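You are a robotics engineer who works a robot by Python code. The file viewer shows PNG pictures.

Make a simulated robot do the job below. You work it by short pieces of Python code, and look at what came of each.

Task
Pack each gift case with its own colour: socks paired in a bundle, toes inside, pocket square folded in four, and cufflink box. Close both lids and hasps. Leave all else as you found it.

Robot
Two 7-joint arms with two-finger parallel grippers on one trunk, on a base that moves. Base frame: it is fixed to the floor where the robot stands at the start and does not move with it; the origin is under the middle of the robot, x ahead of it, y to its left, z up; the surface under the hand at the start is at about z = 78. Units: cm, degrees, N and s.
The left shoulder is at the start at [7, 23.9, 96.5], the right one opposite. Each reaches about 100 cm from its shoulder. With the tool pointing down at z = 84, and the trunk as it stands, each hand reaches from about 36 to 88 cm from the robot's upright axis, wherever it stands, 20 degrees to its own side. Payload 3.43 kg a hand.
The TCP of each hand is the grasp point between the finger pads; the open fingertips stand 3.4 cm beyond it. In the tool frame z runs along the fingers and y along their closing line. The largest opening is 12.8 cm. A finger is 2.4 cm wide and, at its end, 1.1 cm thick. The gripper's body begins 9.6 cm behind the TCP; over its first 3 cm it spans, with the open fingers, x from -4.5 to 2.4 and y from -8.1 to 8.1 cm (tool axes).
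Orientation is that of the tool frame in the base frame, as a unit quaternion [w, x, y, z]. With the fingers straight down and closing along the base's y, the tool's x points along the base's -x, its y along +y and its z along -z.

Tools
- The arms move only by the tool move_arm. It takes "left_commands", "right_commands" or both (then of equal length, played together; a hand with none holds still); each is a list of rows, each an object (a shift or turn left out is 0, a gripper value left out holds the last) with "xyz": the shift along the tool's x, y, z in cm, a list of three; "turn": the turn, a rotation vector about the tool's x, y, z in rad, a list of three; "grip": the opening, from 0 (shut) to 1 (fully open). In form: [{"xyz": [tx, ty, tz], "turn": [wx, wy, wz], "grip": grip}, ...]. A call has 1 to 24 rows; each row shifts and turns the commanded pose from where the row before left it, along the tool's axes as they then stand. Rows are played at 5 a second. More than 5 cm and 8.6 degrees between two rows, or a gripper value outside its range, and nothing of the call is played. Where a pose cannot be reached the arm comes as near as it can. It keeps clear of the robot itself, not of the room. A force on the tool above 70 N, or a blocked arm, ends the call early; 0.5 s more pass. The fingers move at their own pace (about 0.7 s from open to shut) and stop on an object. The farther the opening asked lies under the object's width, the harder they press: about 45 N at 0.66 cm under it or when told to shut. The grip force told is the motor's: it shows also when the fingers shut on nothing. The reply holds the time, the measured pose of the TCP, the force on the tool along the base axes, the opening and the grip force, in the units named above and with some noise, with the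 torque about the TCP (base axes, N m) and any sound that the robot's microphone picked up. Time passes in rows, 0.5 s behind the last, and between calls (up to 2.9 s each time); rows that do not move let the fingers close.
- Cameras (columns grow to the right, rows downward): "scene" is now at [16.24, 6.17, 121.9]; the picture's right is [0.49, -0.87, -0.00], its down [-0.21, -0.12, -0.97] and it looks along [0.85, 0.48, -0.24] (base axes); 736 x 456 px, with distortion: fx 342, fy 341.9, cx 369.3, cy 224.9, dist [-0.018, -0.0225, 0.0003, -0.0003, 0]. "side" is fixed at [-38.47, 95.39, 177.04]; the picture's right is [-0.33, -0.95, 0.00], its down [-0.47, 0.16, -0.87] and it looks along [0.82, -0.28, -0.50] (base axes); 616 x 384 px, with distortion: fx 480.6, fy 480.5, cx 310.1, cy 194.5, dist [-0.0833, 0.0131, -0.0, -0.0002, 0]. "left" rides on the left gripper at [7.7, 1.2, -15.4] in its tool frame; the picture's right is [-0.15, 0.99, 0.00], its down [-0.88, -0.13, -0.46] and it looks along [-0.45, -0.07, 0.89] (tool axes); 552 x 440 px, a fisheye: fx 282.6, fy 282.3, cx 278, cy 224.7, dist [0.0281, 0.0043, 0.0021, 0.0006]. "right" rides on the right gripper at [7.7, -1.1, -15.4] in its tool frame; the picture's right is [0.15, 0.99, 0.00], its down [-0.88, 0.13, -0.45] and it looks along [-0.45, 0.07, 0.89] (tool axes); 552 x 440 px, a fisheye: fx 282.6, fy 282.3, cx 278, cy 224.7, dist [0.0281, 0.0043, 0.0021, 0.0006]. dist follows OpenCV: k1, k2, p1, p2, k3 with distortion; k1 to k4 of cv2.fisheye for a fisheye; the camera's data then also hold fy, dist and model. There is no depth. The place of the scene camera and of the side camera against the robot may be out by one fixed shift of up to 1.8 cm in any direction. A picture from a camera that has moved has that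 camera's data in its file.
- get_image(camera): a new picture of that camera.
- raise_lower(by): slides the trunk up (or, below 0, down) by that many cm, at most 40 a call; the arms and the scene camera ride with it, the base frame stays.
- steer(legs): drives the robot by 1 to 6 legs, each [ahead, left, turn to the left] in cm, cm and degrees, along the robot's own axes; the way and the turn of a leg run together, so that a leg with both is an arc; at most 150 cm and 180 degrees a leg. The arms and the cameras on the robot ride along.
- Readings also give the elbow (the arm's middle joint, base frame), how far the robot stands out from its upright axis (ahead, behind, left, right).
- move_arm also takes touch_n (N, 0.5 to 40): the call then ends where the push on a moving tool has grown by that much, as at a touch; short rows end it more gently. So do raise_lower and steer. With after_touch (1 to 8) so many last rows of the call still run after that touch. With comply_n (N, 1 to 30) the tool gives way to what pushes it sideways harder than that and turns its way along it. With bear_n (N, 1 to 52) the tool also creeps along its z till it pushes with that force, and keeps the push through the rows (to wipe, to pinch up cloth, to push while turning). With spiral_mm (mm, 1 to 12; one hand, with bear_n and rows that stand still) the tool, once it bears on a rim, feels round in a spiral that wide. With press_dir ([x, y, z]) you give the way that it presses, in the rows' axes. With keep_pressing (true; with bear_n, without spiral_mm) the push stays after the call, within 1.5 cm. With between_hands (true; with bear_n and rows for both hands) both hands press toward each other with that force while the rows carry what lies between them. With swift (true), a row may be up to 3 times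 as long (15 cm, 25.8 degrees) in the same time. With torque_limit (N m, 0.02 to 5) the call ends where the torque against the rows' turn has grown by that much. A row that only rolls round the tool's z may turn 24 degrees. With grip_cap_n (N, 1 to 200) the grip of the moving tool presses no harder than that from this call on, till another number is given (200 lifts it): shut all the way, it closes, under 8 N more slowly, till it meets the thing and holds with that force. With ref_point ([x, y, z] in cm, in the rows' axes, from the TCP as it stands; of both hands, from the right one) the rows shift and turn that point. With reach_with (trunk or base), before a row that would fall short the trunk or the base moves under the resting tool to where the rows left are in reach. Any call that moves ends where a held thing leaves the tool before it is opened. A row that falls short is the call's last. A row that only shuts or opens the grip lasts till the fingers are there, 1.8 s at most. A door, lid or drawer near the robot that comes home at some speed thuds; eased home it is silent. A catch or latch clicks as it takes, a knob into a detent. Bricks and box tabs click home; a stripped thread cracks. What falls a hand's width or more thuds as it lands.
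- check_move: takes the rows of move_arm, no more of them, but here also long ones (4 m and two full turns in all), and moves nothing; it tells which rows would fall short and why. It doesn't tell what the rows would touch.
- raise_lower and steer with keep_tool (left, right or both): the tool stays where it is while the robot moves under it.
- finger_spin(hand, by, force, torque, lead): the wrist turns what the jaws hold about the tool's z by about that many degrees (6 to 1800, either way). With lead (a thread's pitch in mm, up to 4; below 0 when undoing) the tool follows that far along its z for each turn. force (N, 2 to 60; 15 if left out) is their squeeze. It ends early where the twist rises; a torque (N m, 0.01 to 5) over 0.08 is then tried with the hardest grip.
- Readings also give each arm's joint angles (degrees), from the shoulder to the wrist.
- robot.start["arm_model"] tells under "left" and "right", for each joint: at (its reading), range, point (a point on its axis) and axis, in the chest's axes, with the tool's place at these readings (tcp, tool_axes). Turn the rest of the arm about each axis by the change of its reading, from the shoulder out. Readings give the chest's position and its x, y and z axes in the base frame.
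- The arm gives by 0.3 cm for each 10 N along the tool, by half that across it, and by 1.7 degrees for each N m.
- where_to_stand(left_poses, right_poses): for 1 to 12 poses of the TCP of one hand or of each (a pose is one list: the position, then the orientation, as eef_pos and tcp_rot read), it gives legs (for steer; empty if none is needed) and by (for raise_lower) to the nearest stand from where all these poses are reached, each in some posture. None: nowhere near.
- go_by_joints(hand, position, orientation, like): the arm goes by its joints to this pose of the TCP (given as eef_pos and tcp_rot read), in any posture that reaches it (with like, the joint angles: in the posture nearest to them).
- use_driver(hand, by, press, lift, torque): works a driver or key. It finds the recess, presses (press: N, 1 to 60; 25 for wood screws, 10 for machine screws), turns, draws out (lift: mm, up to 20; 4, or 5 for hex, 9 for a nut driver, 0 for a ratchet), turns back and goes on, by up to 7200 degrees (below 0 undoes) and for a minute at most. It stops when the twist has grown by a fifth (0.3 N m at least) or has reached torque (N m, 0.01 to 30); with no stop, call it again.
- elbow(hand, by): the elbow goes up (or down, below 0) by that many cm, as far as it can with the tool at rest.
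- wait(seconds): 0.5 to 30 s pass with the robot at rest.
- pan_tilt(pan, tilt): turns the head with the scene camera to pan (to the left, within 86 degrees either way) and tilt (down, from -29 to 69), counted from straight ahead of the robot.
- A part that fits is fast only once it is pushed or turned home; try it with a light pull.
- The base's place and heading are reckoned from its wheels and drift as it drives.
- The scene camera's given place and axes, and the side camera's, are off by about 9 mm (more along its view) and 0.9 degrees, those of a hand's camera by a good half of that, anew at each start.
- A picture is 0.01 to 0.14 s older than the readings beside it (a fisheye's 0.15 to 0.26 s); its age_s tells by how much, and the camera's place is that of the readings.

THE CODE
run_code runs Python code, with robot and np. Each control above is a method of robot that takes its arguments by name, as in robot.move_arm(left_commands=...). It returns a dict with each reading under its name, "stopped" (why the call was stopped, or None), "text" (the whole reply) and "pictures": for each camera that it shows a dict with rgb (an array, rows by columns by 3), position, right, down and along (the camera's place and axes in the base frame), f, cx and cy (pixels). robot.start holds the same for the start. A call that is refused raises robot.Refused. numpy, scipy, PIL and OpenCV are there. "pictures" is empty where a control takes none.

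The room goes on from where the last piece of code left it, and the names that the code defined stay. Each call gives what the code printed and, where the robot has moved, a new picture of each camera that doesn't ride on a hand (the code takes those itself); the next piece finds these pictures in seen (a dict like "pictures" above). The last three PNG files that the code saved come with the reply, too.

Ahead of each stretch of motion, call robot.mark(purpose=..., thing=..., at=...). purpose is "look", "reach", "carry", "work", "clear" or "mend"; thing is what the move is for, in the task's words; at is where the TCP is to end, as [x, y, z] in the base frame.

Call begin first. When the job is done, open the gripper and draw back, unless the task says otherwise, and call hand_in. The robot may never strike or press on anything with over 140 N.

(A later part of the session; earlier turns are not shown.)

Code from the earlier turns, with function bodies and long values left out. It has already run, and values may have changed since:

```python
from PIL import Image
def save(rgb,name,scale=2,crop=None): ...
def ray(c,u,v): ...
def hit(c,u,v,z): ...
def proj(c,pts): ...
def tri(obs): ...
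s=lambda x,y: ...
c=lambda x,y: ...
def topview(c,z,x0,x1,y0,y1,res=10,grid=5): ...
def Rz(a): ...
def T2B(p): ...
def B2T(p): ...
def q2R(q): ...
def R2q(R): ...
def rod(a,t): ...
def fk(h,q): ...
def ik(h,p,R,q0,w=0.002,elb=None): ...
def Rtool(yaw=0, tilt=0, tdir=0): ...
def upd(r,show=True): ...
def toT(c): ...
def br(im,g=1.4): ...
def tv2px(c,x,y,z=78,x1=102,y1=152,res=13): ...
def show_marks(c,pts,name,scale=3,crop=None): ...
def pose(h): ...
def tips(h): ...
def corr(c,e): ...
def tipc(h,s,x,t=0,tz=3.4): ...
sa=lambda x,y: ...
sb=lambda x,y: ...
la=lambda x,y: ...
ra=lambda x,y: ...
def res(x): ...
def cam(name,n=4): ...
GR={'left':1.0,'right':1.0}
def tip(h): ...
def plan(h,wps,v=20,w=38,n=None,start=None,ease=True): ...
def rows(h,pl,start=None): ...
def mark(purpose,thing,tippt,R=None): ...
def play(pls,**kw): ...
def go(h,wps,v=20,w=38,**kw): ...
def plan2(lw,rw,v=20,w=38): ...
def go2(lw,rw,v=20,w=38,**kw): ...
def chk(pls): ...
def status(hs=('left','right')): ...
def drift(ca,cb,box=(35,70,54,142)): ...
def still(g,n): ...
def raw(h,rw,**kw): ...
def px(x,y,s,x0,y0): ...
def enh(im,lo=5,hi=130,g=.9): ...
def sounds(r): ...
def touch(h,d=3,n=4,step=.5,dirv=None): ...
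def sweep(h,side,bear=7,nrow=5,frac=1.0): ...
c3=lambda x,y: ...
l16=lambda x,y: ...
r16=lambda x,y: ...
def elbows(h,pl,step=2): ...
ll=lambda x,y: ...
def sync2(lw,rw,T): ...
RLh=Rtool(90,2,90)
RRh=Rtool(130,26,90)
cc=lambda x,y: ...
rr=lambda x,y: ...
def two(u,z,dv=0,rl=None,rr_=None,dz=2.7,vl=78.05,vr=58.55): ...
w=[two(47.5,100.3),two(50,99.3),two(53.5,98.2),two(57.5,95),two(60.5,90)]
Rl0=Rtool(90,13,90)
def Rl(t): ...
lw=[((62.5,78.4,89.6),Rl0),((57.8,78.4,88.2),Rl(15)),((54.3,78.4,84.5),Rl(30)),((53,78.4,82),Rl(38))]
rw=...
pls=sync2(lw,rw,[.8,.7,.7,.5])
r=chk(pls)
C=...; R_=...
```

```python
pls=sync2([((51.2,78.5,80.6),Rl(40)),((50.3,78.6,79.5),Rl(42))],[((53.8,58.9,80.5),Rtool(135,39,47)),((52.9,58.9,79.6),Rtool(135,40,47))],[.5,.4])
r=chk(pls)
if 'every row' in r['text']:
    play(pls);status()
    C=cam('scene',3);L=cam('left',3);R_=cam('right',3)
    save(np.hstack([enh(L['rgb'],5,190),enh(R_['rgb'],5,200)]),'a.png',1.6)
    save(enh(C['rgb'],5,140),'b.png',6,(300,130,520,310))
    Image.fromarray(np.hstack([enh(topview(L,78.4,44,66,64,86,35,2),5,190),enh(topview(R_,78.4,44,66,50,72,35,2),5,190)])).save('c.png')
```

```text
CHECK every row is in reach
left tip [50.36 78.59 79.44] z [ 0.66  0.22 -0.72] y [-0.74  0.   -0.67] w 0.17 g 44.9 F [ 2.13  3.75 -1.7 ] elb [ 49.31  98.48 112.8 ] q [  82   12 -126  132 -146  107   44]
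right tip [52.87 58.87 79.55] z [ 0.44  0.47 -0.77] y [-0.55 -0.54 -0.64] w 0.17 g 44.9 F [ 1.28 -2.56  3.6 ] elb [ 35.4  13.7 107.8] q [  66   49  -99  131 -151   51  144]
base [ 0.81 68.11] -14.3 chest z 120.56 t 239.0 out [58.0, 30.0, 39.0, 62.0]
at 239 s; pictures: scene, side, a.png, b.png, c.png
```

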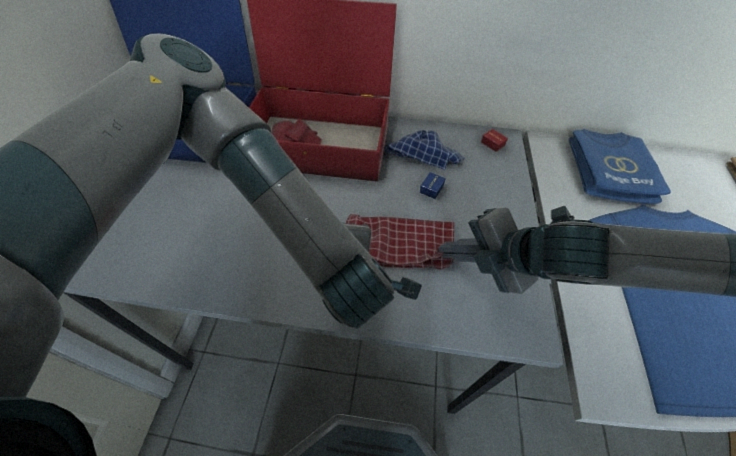

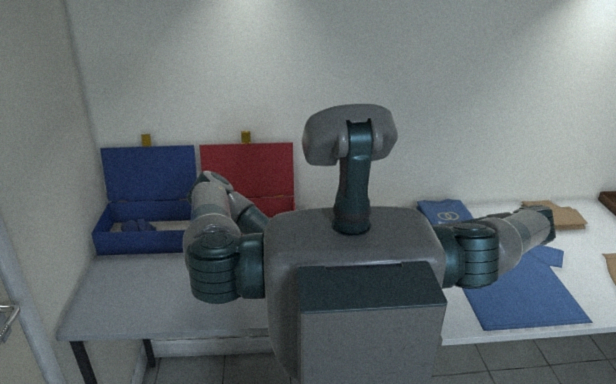

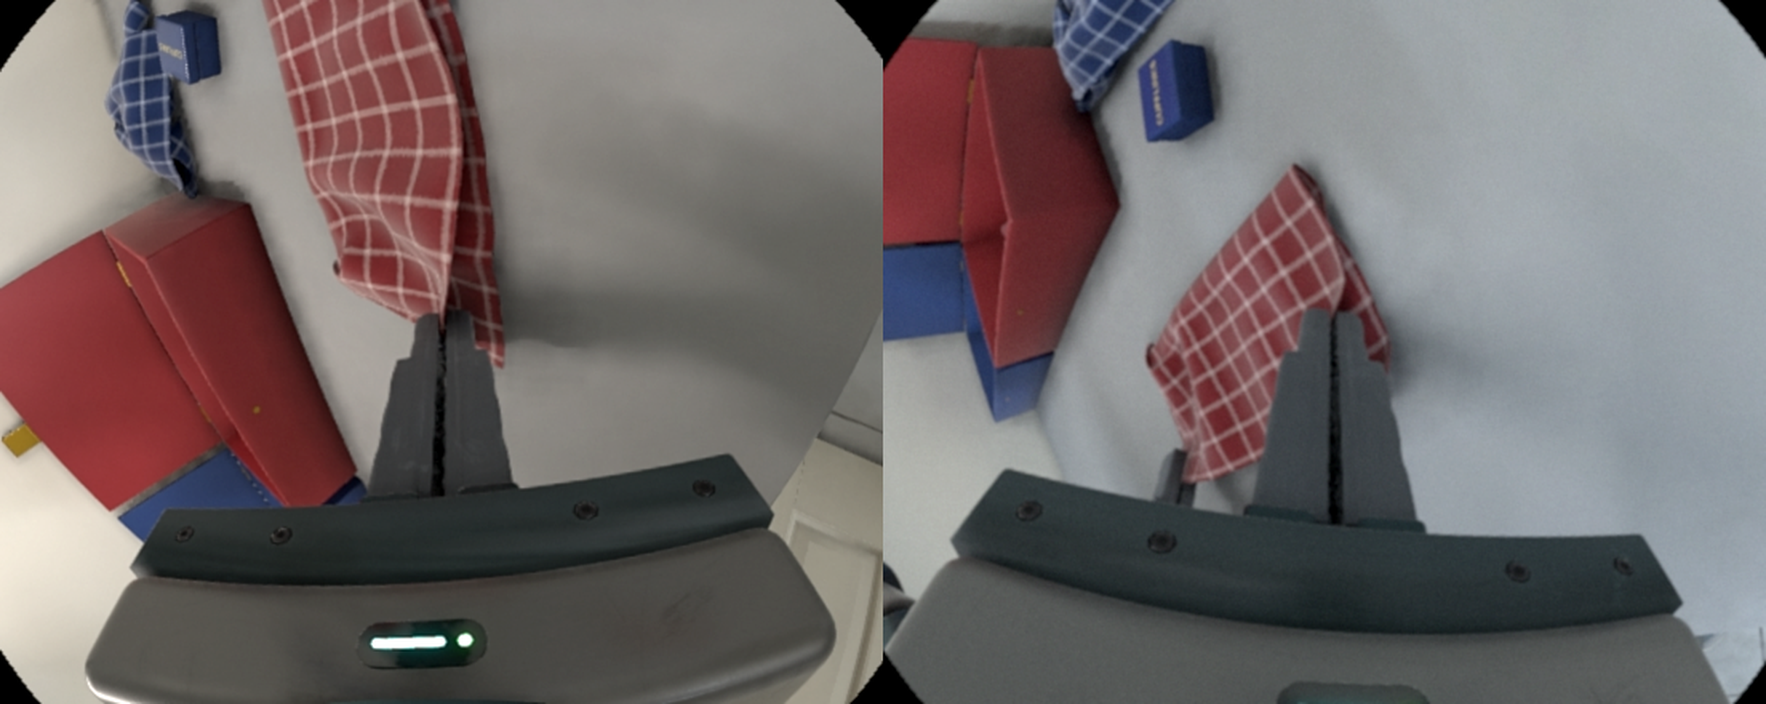

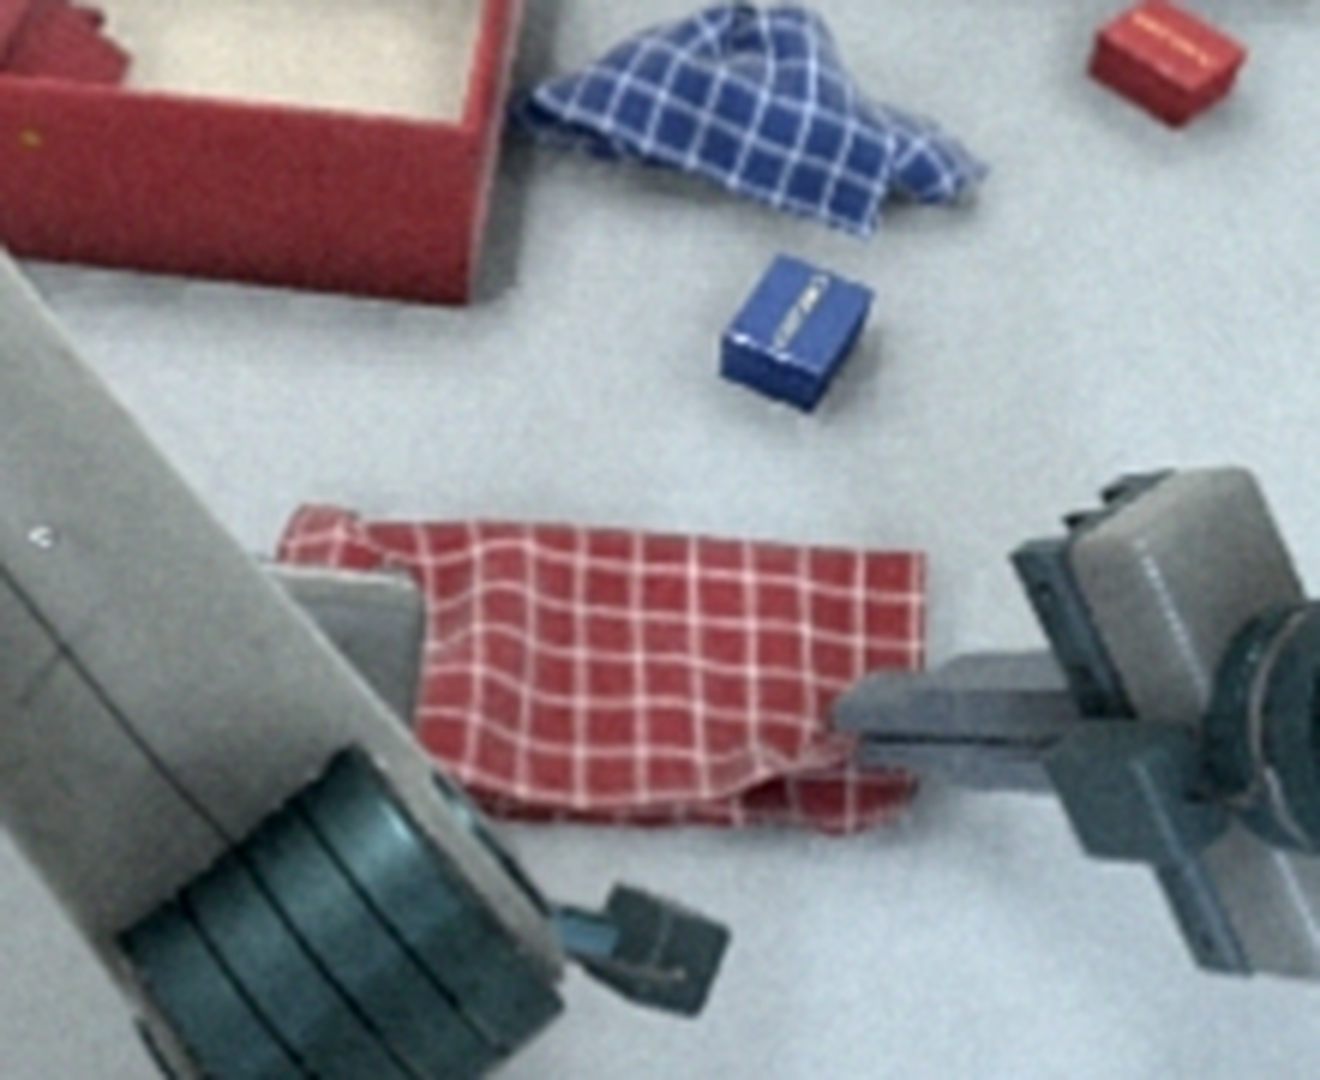

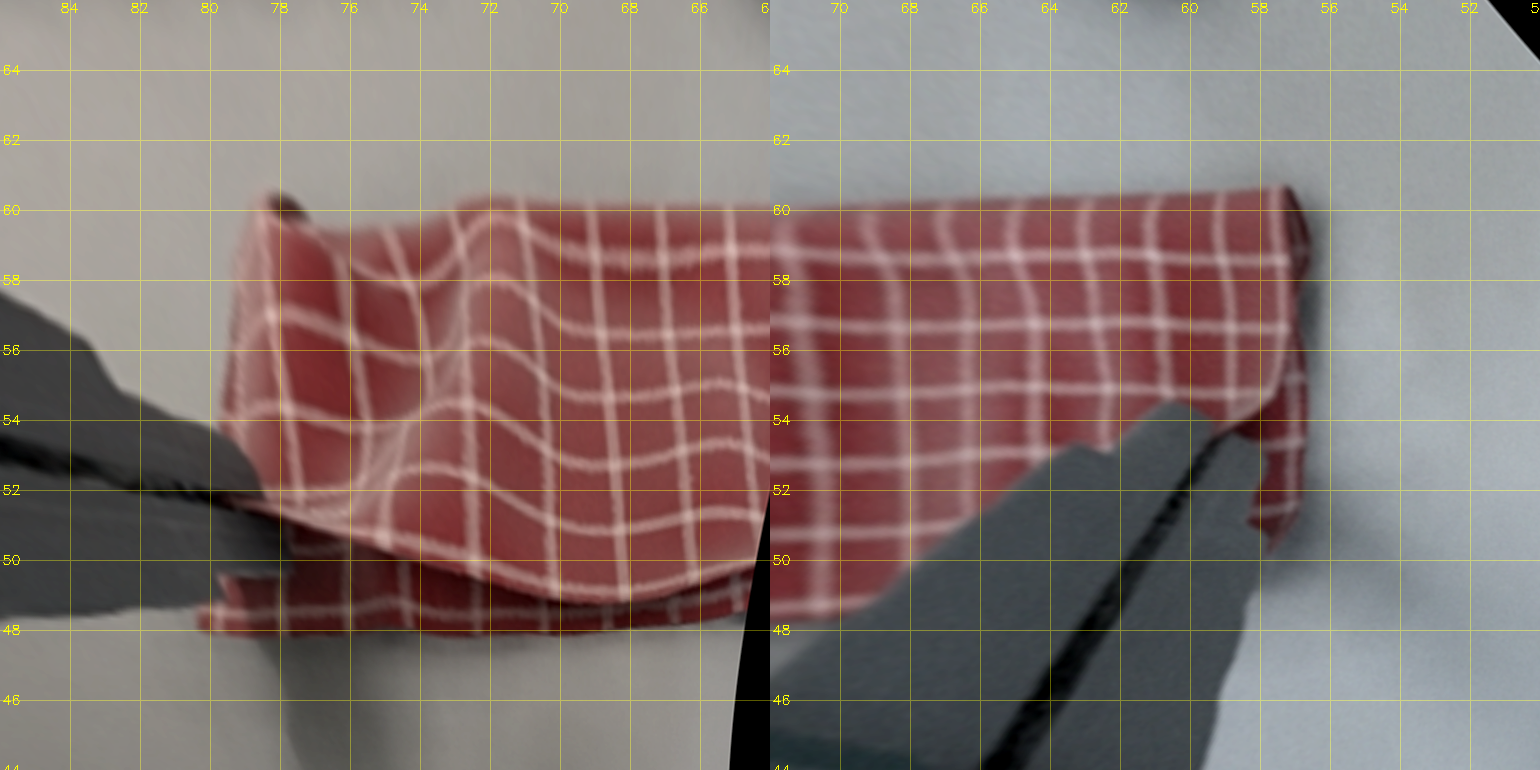

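```python
status(['left','right'])
c=cam('scene',3)
save(c['rgb'],'scene.png',2)
```

```text
left tip [50.36 78.59 79.44] z [ 0.66  0.22 -0.72] y [-0.74  0.   -0.67] w 0.17 g 44.9 F [ 2.13  3.75 -1.7 ] elb [ 49.31  98.48 112.8 ] q [  82   12 -126  132 -146  107   44]
right tip [52.87 58.87 79.55] z [ 0.44  0.47 -0.77] y [-0.55 -0.54 -0.64] w 0.17 g 44.9 F [ 1.28 -2.56  3.6 ] elb [ 35.4  13.7 107.8] q [  66   49  -99  131 -151   51  144]
base [ 0.81 68.11] -14.3 chest z 120.56 t 239.0 out [58.0, 30.0, 39.0, 62.0]
at 239 s; pictures: scene.png
```

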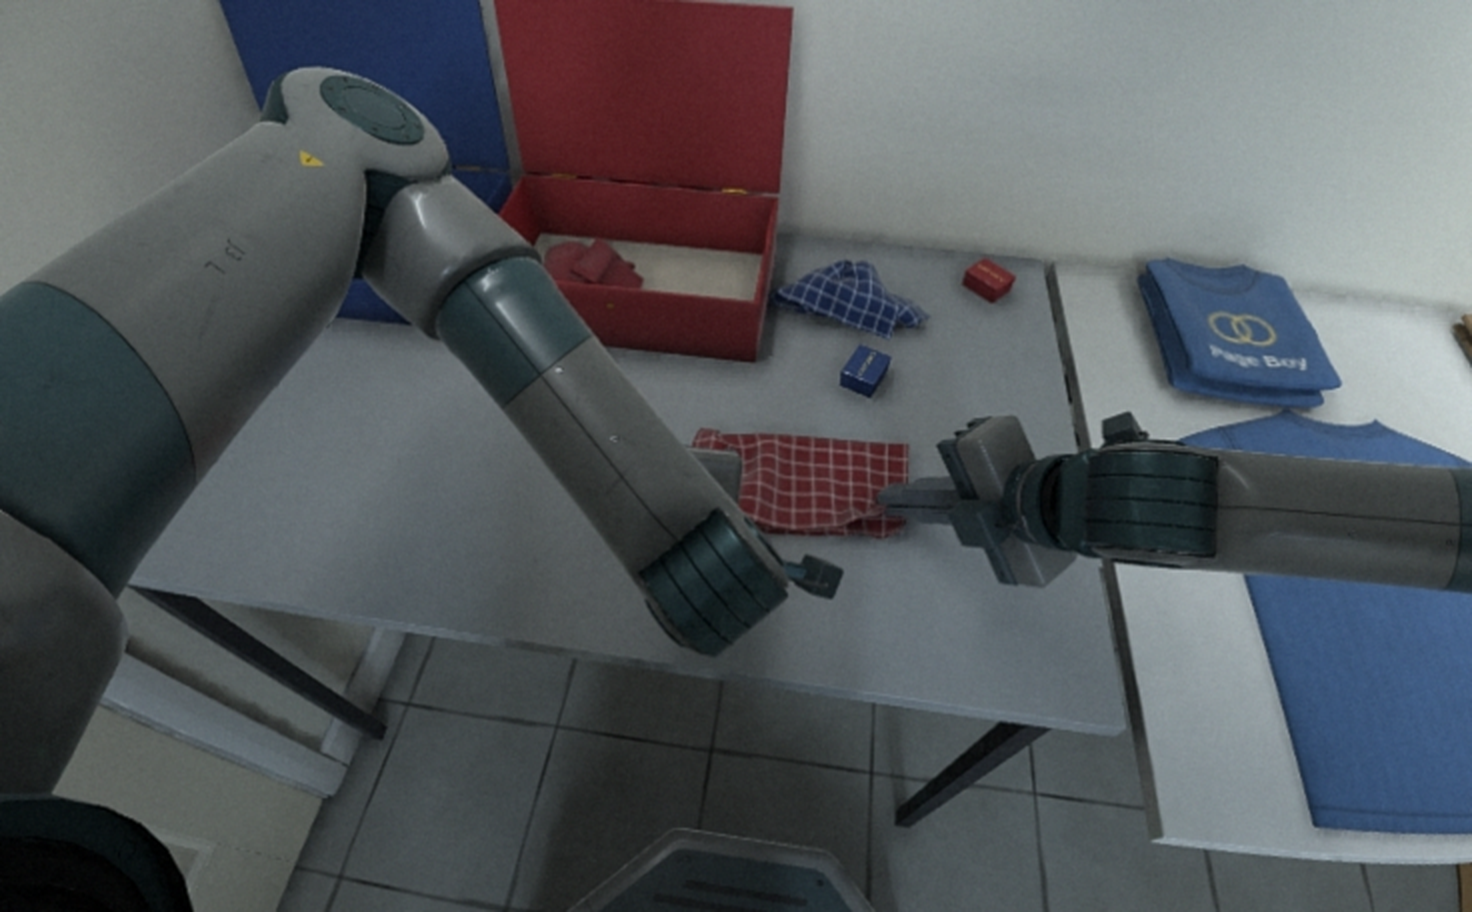

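```python
cl=cam('left',3);cr=cam('right',3)
save(cl['rgb'],'l.png',2);save(cr['rgb'],'r.png',2)
save(topview(c,78.5,40,70,48,90,22,5),'top.png',1)
```

```text
at 239 s; pictures: l.png, r.png, top.png
```

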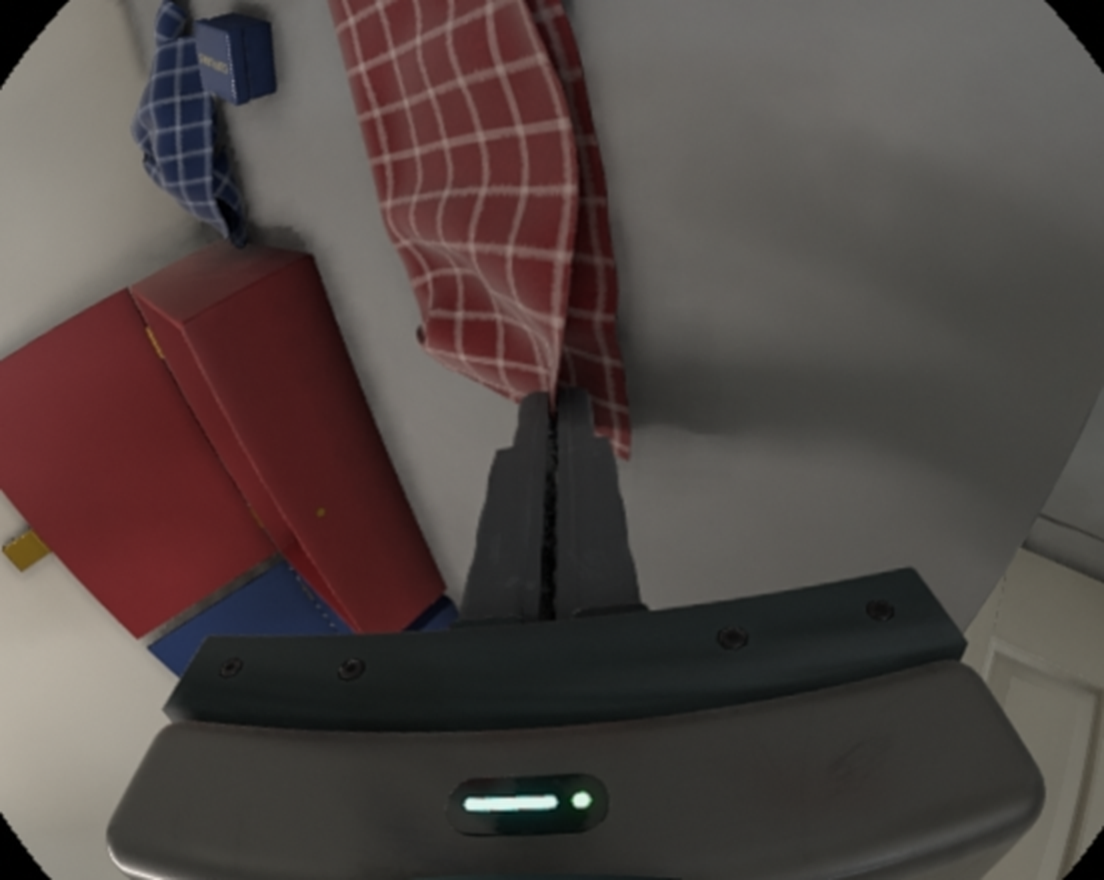

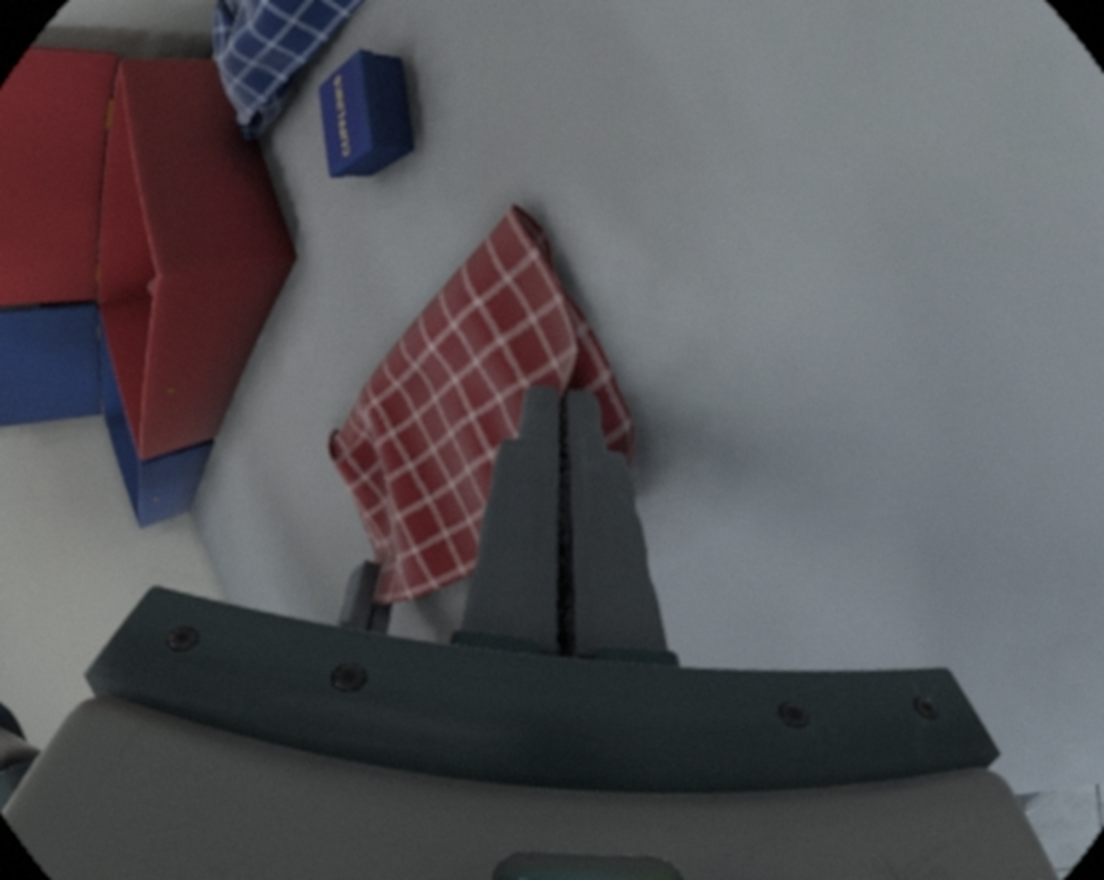

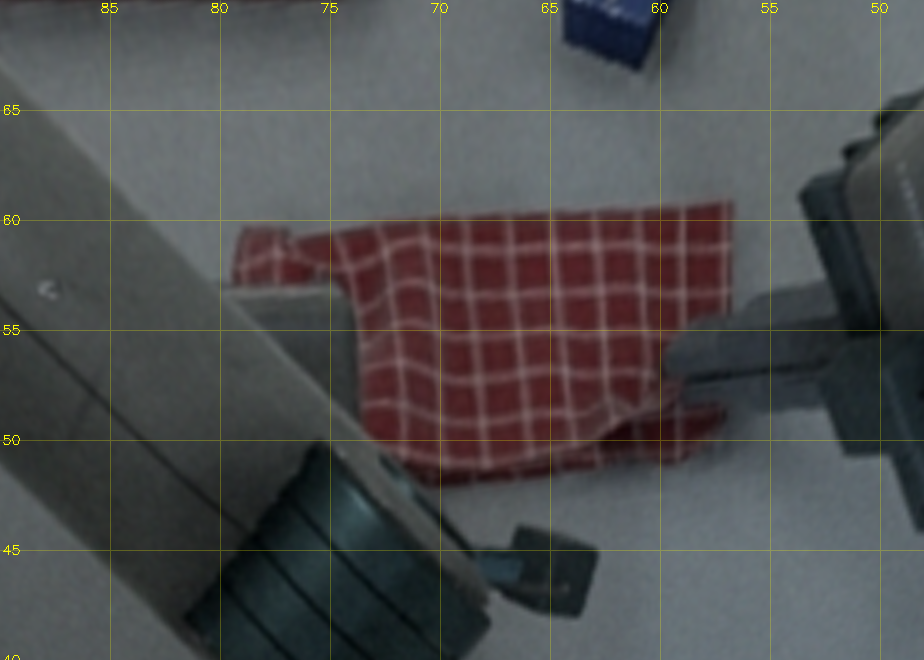

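```python
c=cam('scene',8)
save(enh(topview(c,79,70,95,44,78,30,5),0,170),'top.png',1)
pL,RL=tip('left');pR,RR=tip('right')
a=pL-RL[:,1]*.7;b=pR-RR[:,1]*.7
lw=[(a-RL[:,2]*3+[-1.0,0,0],RL,1.8),(a-RL[:,2]*7+[0,1,2],Rl(34),2.5),((53,81,90),Rtool(40,12,10),4.0),((54,80.5,86),Rtool(0,3,-90),4.2)]
rw=[(b-RR[:,2]*3+[-.8,-.5,0],RR,1.8),(b-RR[:,2]*8+[0,0,1],RR,2.5),((54,45,94),Rtool(-160,25,40),3.0),((62,36,98),Rtool(-100,15,10),3.2)]
pl=plan2(lw,rw);chk(pl);print(len(pl['left']));print(elbows('left',pl['left'],3));print(elbows('right',pl['right'],3))
```

```text
CHECK every row is in reach
21
[[  49.   98.  113.    0.   82.   11. -125.  134. -144.  109.   46.]
 [  50.  100.  119.    0.   90.   15. -114.  141. -126.  105.   39.]
 [  48.  106.  124.    0.   96.   23. -113.  140. -123.   91.   14.]
 [  46.  110.  126.    0.  100.   30. -113.  134. -115.   80.  -15.]
 [  45.  112.  127.    0.  102.   32. -112.  126. -104.   74.  -44.]
 [  44.  113.  126.    0.  101.   34. -112.  121.  -98.   70.  -68.]
 [  45.  113.  125.    0.   98.   34. -112.  116.  -93.   68.  -92.]
 [  45.  113.  124.    0.   97.   33. -112.  114.  -91.   68. -101.]]
[[  35.   13.  109.    0.   67.   51.  -99.  133. -150.   52.  144.]
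 [  32.    9.  116.    0.   80.   59. -100.  141. -135.   53.  130.]
 [  31.    8.  120.    0.   90.   61. -103.  138. -119.   54.   99.]
 [  31.    8.  122.    0.   96.   62. -105.  134. -109.   58.   70.]
 [  31.    8.  124.    0.  101.   62. -106.  129. -101.   62.   42.]
 [  31.    8.  126.    0.  104.   60. -106.  122.  -95.   67.   13.]
 [  32.    9.  127.    0.  106.   58. -107.  116.  -93.   72.  -14.]
 [  33.   10.  127.    0.  107.   57. -108.  113.  -93.   73.  -24.]]
at 239 s; pictures: scene, side, top.png
```

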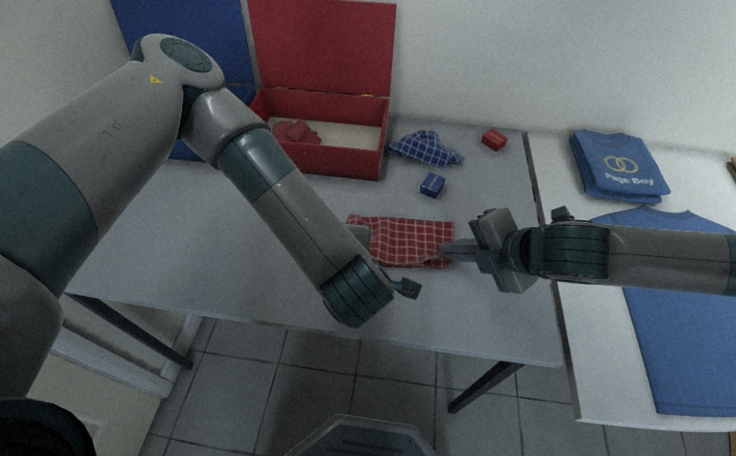

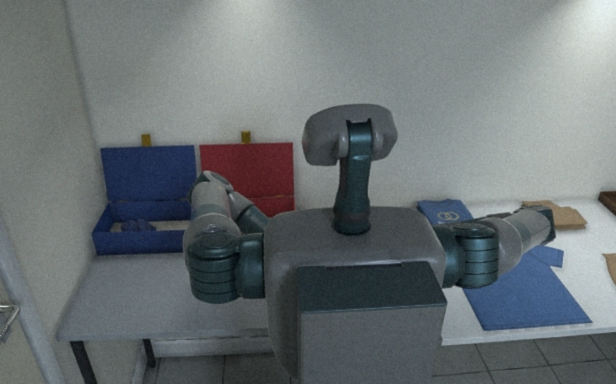

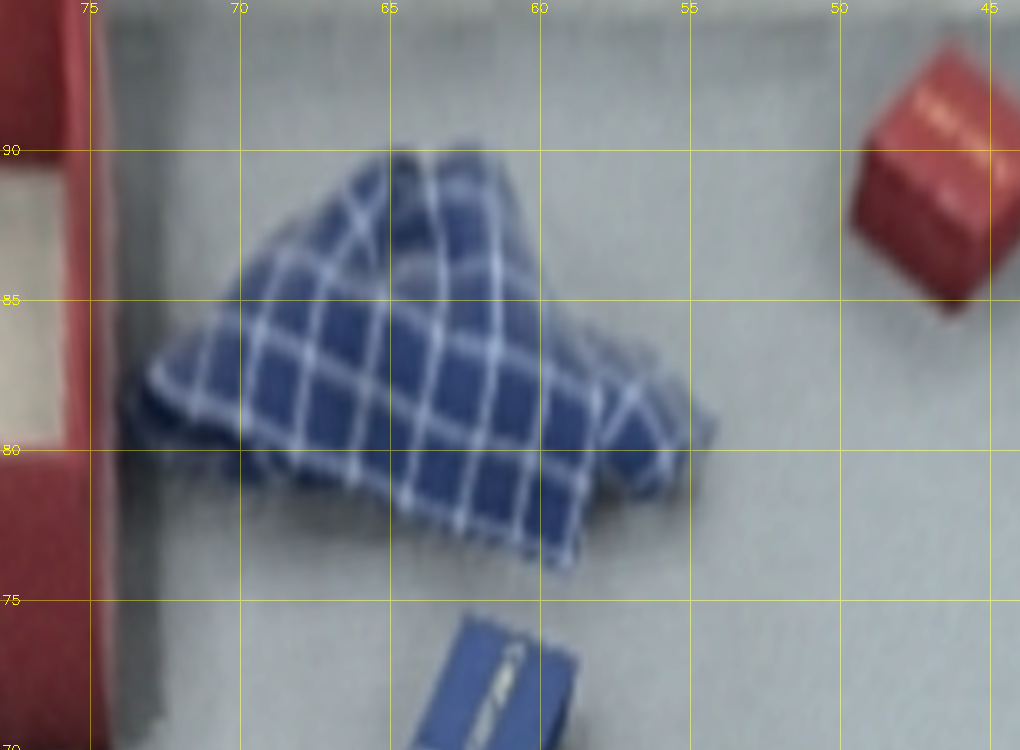

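```python
mark('clear','red pocket square',(53,81,90))
upd(robot.move_arm(left_commands=[{'xyz':[0,-.35,0],'grip':.07},{'xyz':[0,-.35,0],'grip':.14},{'grip':.14}],right_commands=[{'xyz':[0,-.35,0],'grip':.07},{'xyz':[0,-.35,0],'grip':.14},{'grip':.14}]))
GR['left']=GR['right']=.14
lw=[(a-RL[:,2]*3+[-1.0,0,0],RL,1.8),(a-RL[:,2]*7+[0,1,2],Rl(34),2.5),((52,81,89),Rtool(40,12,10),4.0),((54,81,85.5),Rtool(0,3,-90),4.2)]
rw=[(b-RR[:,2]*3+[-.8,-.5,0],RR,1.8),(b-RR[:,2]*8+[0,0,1],RR,2.5),((54,45,94),Rtool(-160,25,40),3.0),((64,37,98),Rtool(-70,15,10),3.2)]
r=go2(lw,rw,v=16);status()
c=cam('scene',4);cl=cam('left',4)
save(enh(topview(c,78.5,42,66,50,88,26,5),0,170),'top.png',1);save(enh(topview(cl,78.5,42,66,50,88,26,5),0,170),'top2.png',1);save(cl['rgb'],'l.png',2)
```

```text
left tip [54.   81.02 85.47] z [ 0.   -0.05 -1.  ] y [ 0.    1.   -0.05] w 3.98 g 0.1 F [-0.19 -0.46  0.2 ] elb [ 45.16 110.94 129.  ] q [ 105   30 -124  114  -88   58 -100]
right tip [64.02 37.09 98.07] z [ 0.25  0.05 -0.97] y [0.91 0.33 0.25] w 3.03 g 0.1 F [ 1.   -0.26 -0.5 ] elb [ 34.18  11.22 129.2 ] q [ 111   54 -112  110  -91   70  -54]
base [ 0.81 68.11] -14.3 chest z 120.51 t 246.0 out [67.0, 30.0, 51.0, 65.0]
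at 246 s; pictures: scene, side, top.png, top2.png, l.png
```

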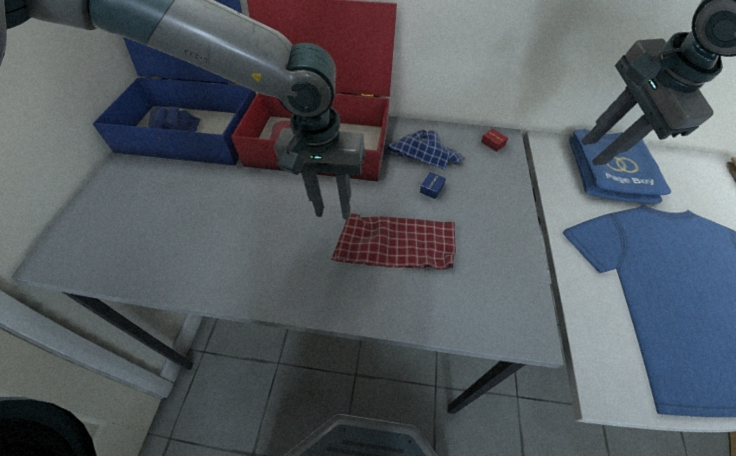

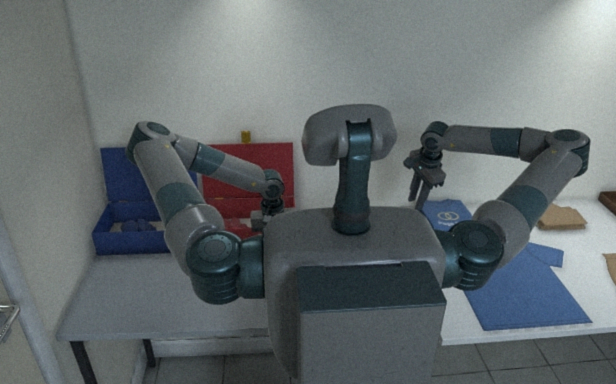

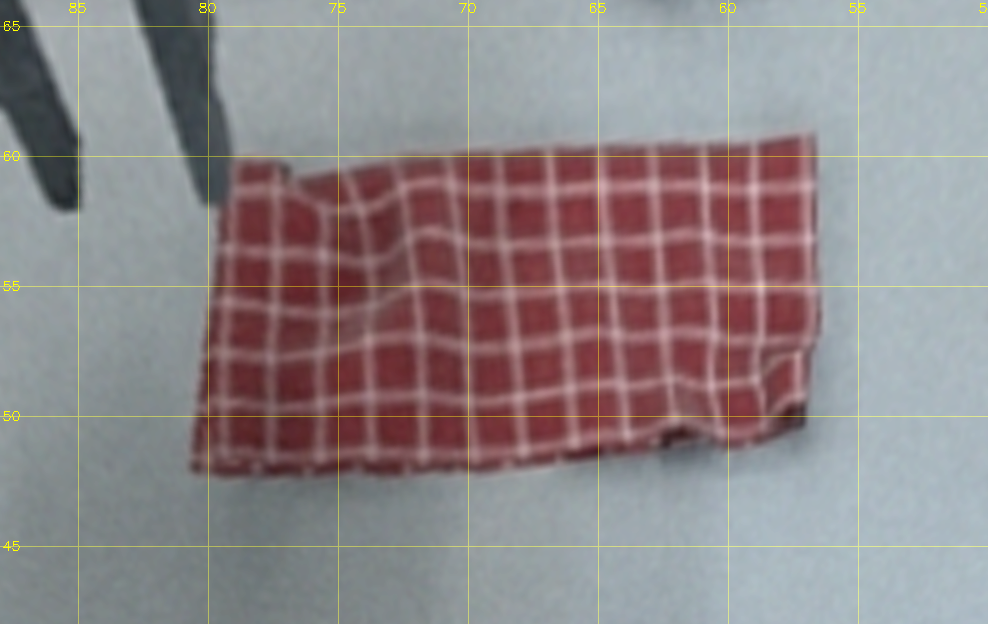

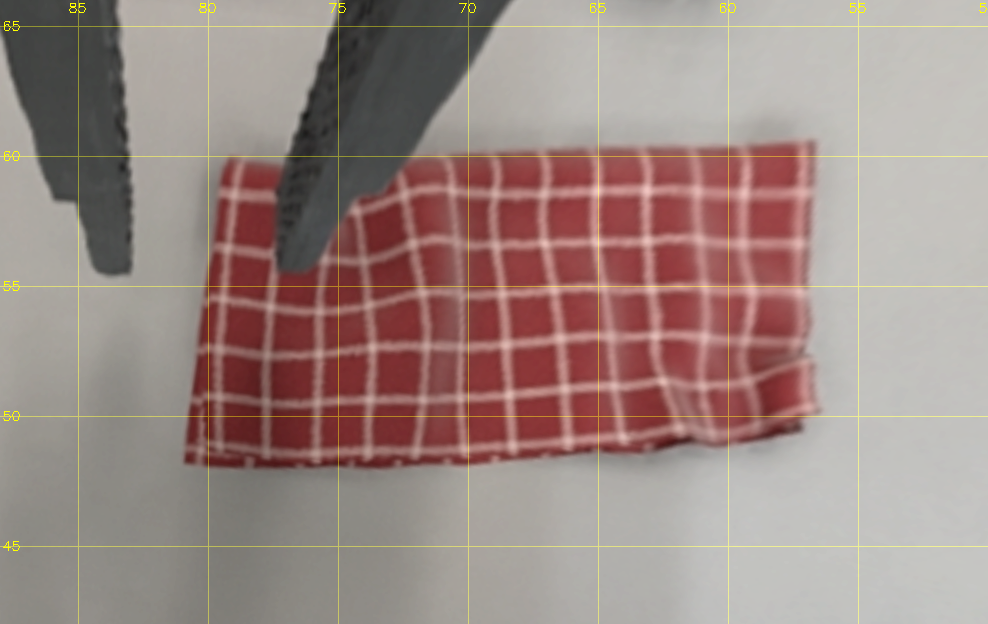

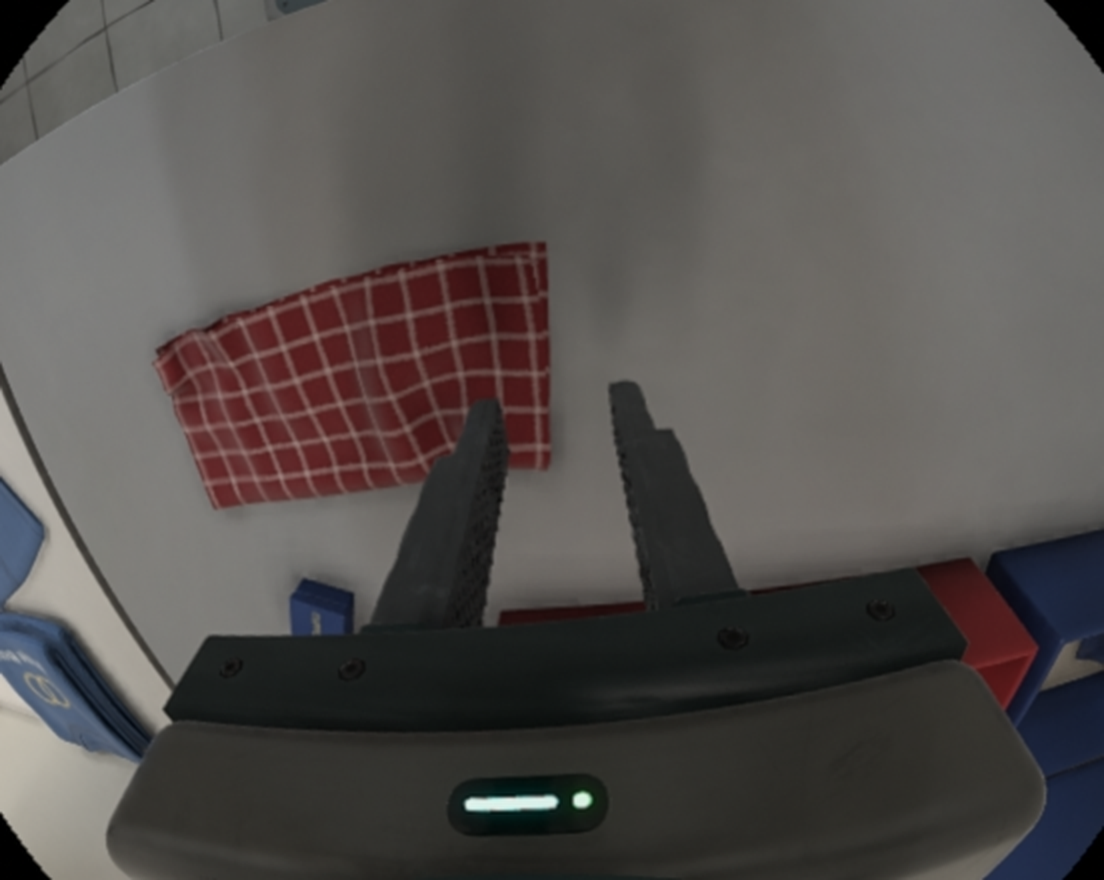

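```python
R=Rtool(-7,4,-97)
mark('reach','red pocket square',(53.8,78.8,78.4),R)
go('left',[((53.85,78.95,81.5),R,3.2),((53.8,78.8,79.2),R,3.2)],v=12)
touch('left',1.6,3,.4);status(['left'])
cl=cam('left',3);save(cl['rgb'],'l0.png',3,(150,90,400,300))
```

```text
STOPPED stopped in row 4 (left hand): the force on the tool changed by as much as was asked; the commanded pose now lies on the row's line, as far along as the tool got
left tip [53.75 78.74 78.2 ] z [-0.01 -0.07 -1.  ] y [ 0.12  0.99 -0.07] w 3.37 g 0.0 F [-0.02 -0.32 -0.1 ] elb [ 47.22 108.17 123.9 ] q [  98   26 -126  110  -94   53 -104]
base [ 0.81 68.11] -14.3 chest z 120.44 t 248.8 out [67.0, 30.0, 48.0, 65.0]
at 249 s; pictures: scene, side, l0.png
```

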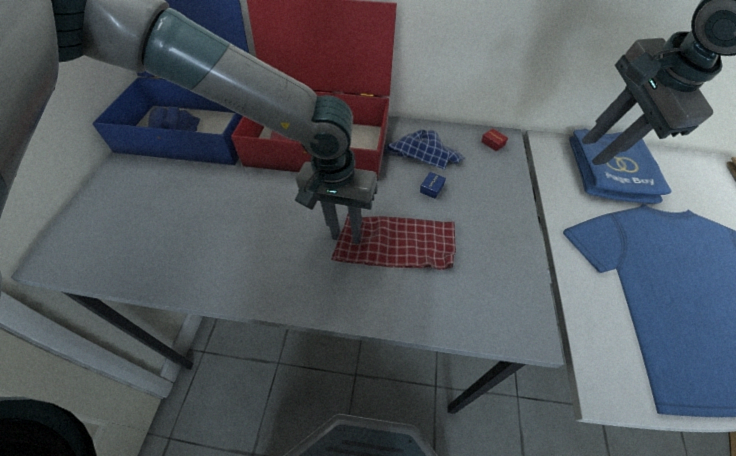

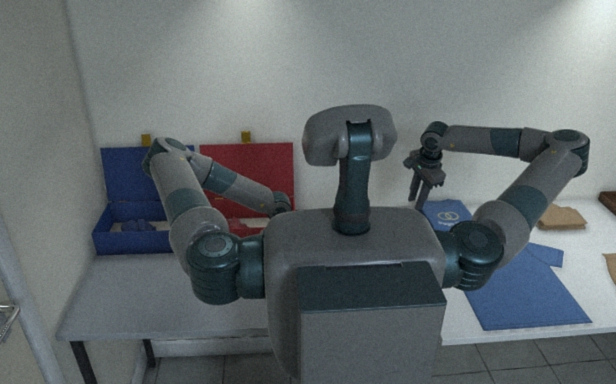

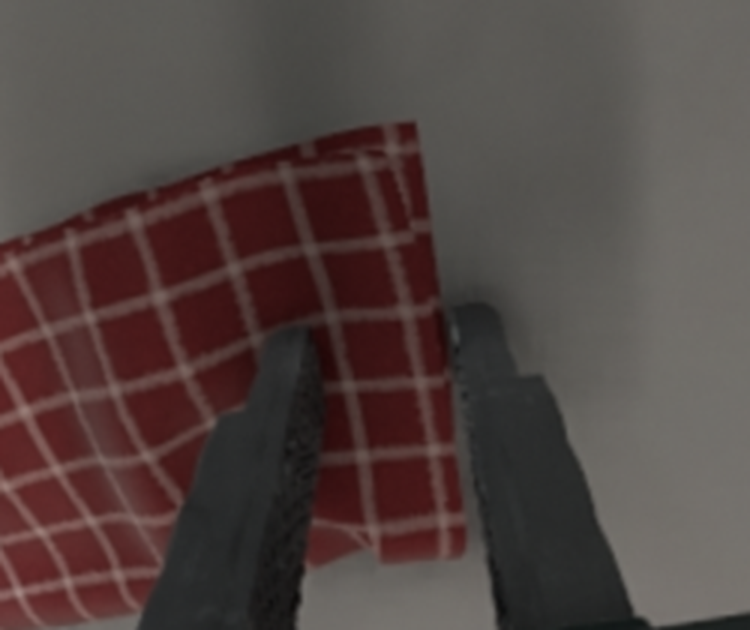

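```python
mark('work','red pocket square',(53.6,77.8,78.3),R)
sweep('left',-1,bear=6,frac=.7);status(['left'])
cl=cam('left',3);save(cl['rgb'],'l0.png',3,(150,90,400,300))
c=cam('scene',4);save(enh(topview(c,78.5,42,66,50,88,26,5),0,170),'top.png',1)
```

```text
left tip [53.65 77.79 78.12] z [-0.01 -0.07 -1.  ] y [ 0.12  0.99 -0.07] w 0.51 g 10.6 F [0.74 1.53 6.8 ] elb [ 47.49 107.52 123.7 ] q [  97   25 -125  110  -94   53 -103]
base [ 0.81 68.11] -14.3 chest z 120.45 t 255.2 out [67.0, 30.0, 47.0, 65.0]
at 255 s; pictures: scene, side, l0.png, top.png
```

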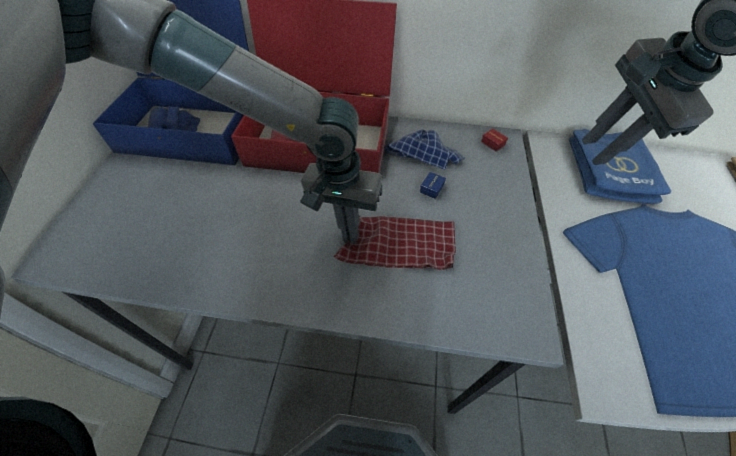

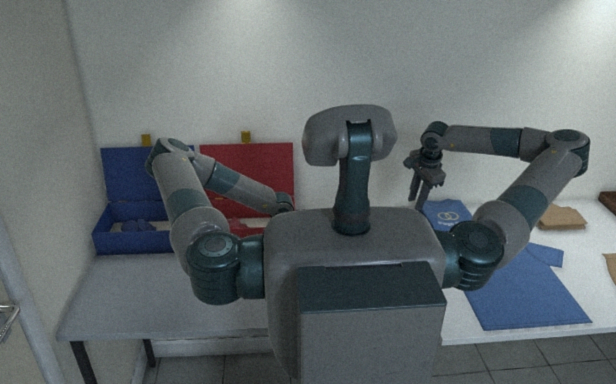

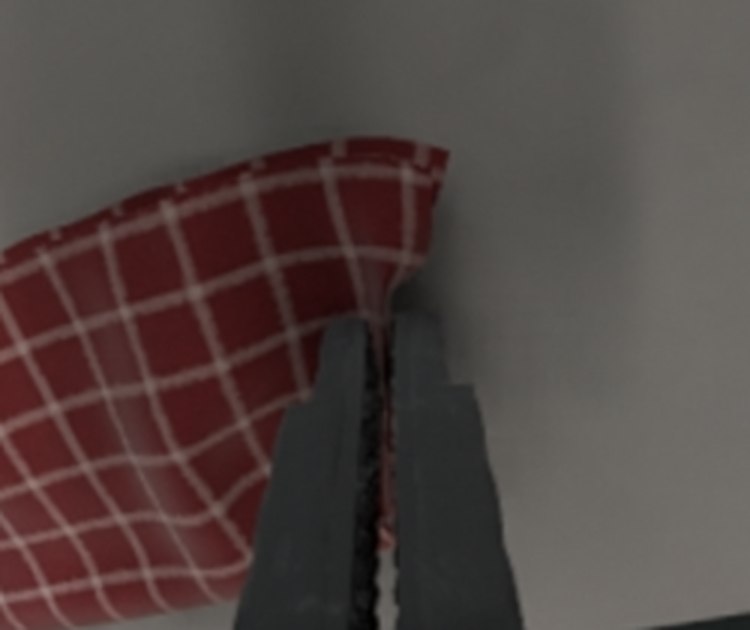

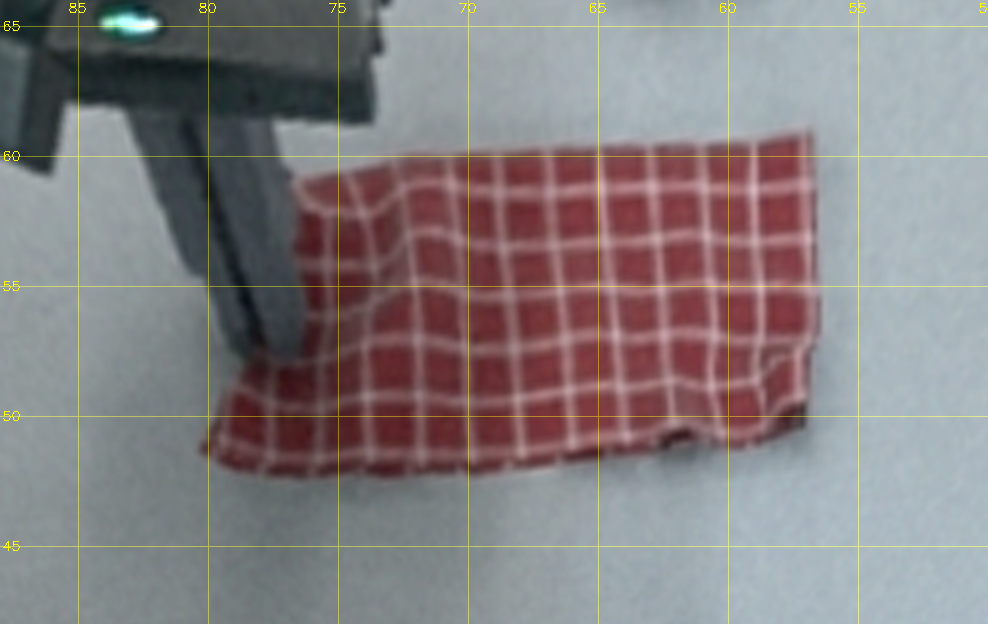

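```python
Re=Rtool(-2,34,90)
wps=[((53.8,76.2,81.6),Rtool(-6,2,90)),((54.0,73,85),Rtool(-5,10,90)),((54.3,68.5,86.3),Rtool(-4,18,90)),((54.6,64,84.9),Rtool(-3,26,90)),((54.8,61.6,82.2),Rtool(-2,32,90))]
pl=plan('left',wps+[((54.8,60.2,79.8),Re)],v=10);r=chk({'left':pl});print(elbows('left',pl,3))
if 'every row' in r['text']:
    mark('work','red pocket square',(54.8,60.2,79.8),Re)
    go('left',wps,v=10);status(['left'])
    cl=cam('left',3);save(cl['rgb'],'l.png',2)
    c=cam('scene',4);save(c['rgb'],'s.png',5,(320,160,500,300))
```

```text
CHECK every row is in reach
[[  48.  106.  124.    0.   98.   23. -125.  109.  -93.   55. -103.]
 [  49.   99.  129.    0.  103.   14. -123.  106.  -85.   65.  -98.]
 [  50.   90.  129.    0.  104.    1. -122.   97.  -78.   75.  -97.]
 [  49.   80.  126.    0.  100.  -12. -123.   81.  -74.   84.  -98.]
 [  47.   73.  120.    0.   93.  -22. -128.   65.  -74.   90. -101.]
 [  46.   73.  120.    0.   92.  -23. -128.   63.  -75.   90. -101.]]
left tip [54.86 61.61 82.01] z [-0.    0.53 -0.85] y [0.03 0.85 0.53] w 0.48 g 9.2 F [-0.87  0.19 -0.4 ] elb [ 47.86  76.93 120.7 ] q [  93  -17 -121   71  -80   93  -98]
base [ 0.81 68.11] -14.3 chest z 120.49 t 258.2 out [67.0, 30.0, 31.0, 65.0]
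at 258 s; pictures: scene, side, l.png, s.png
```

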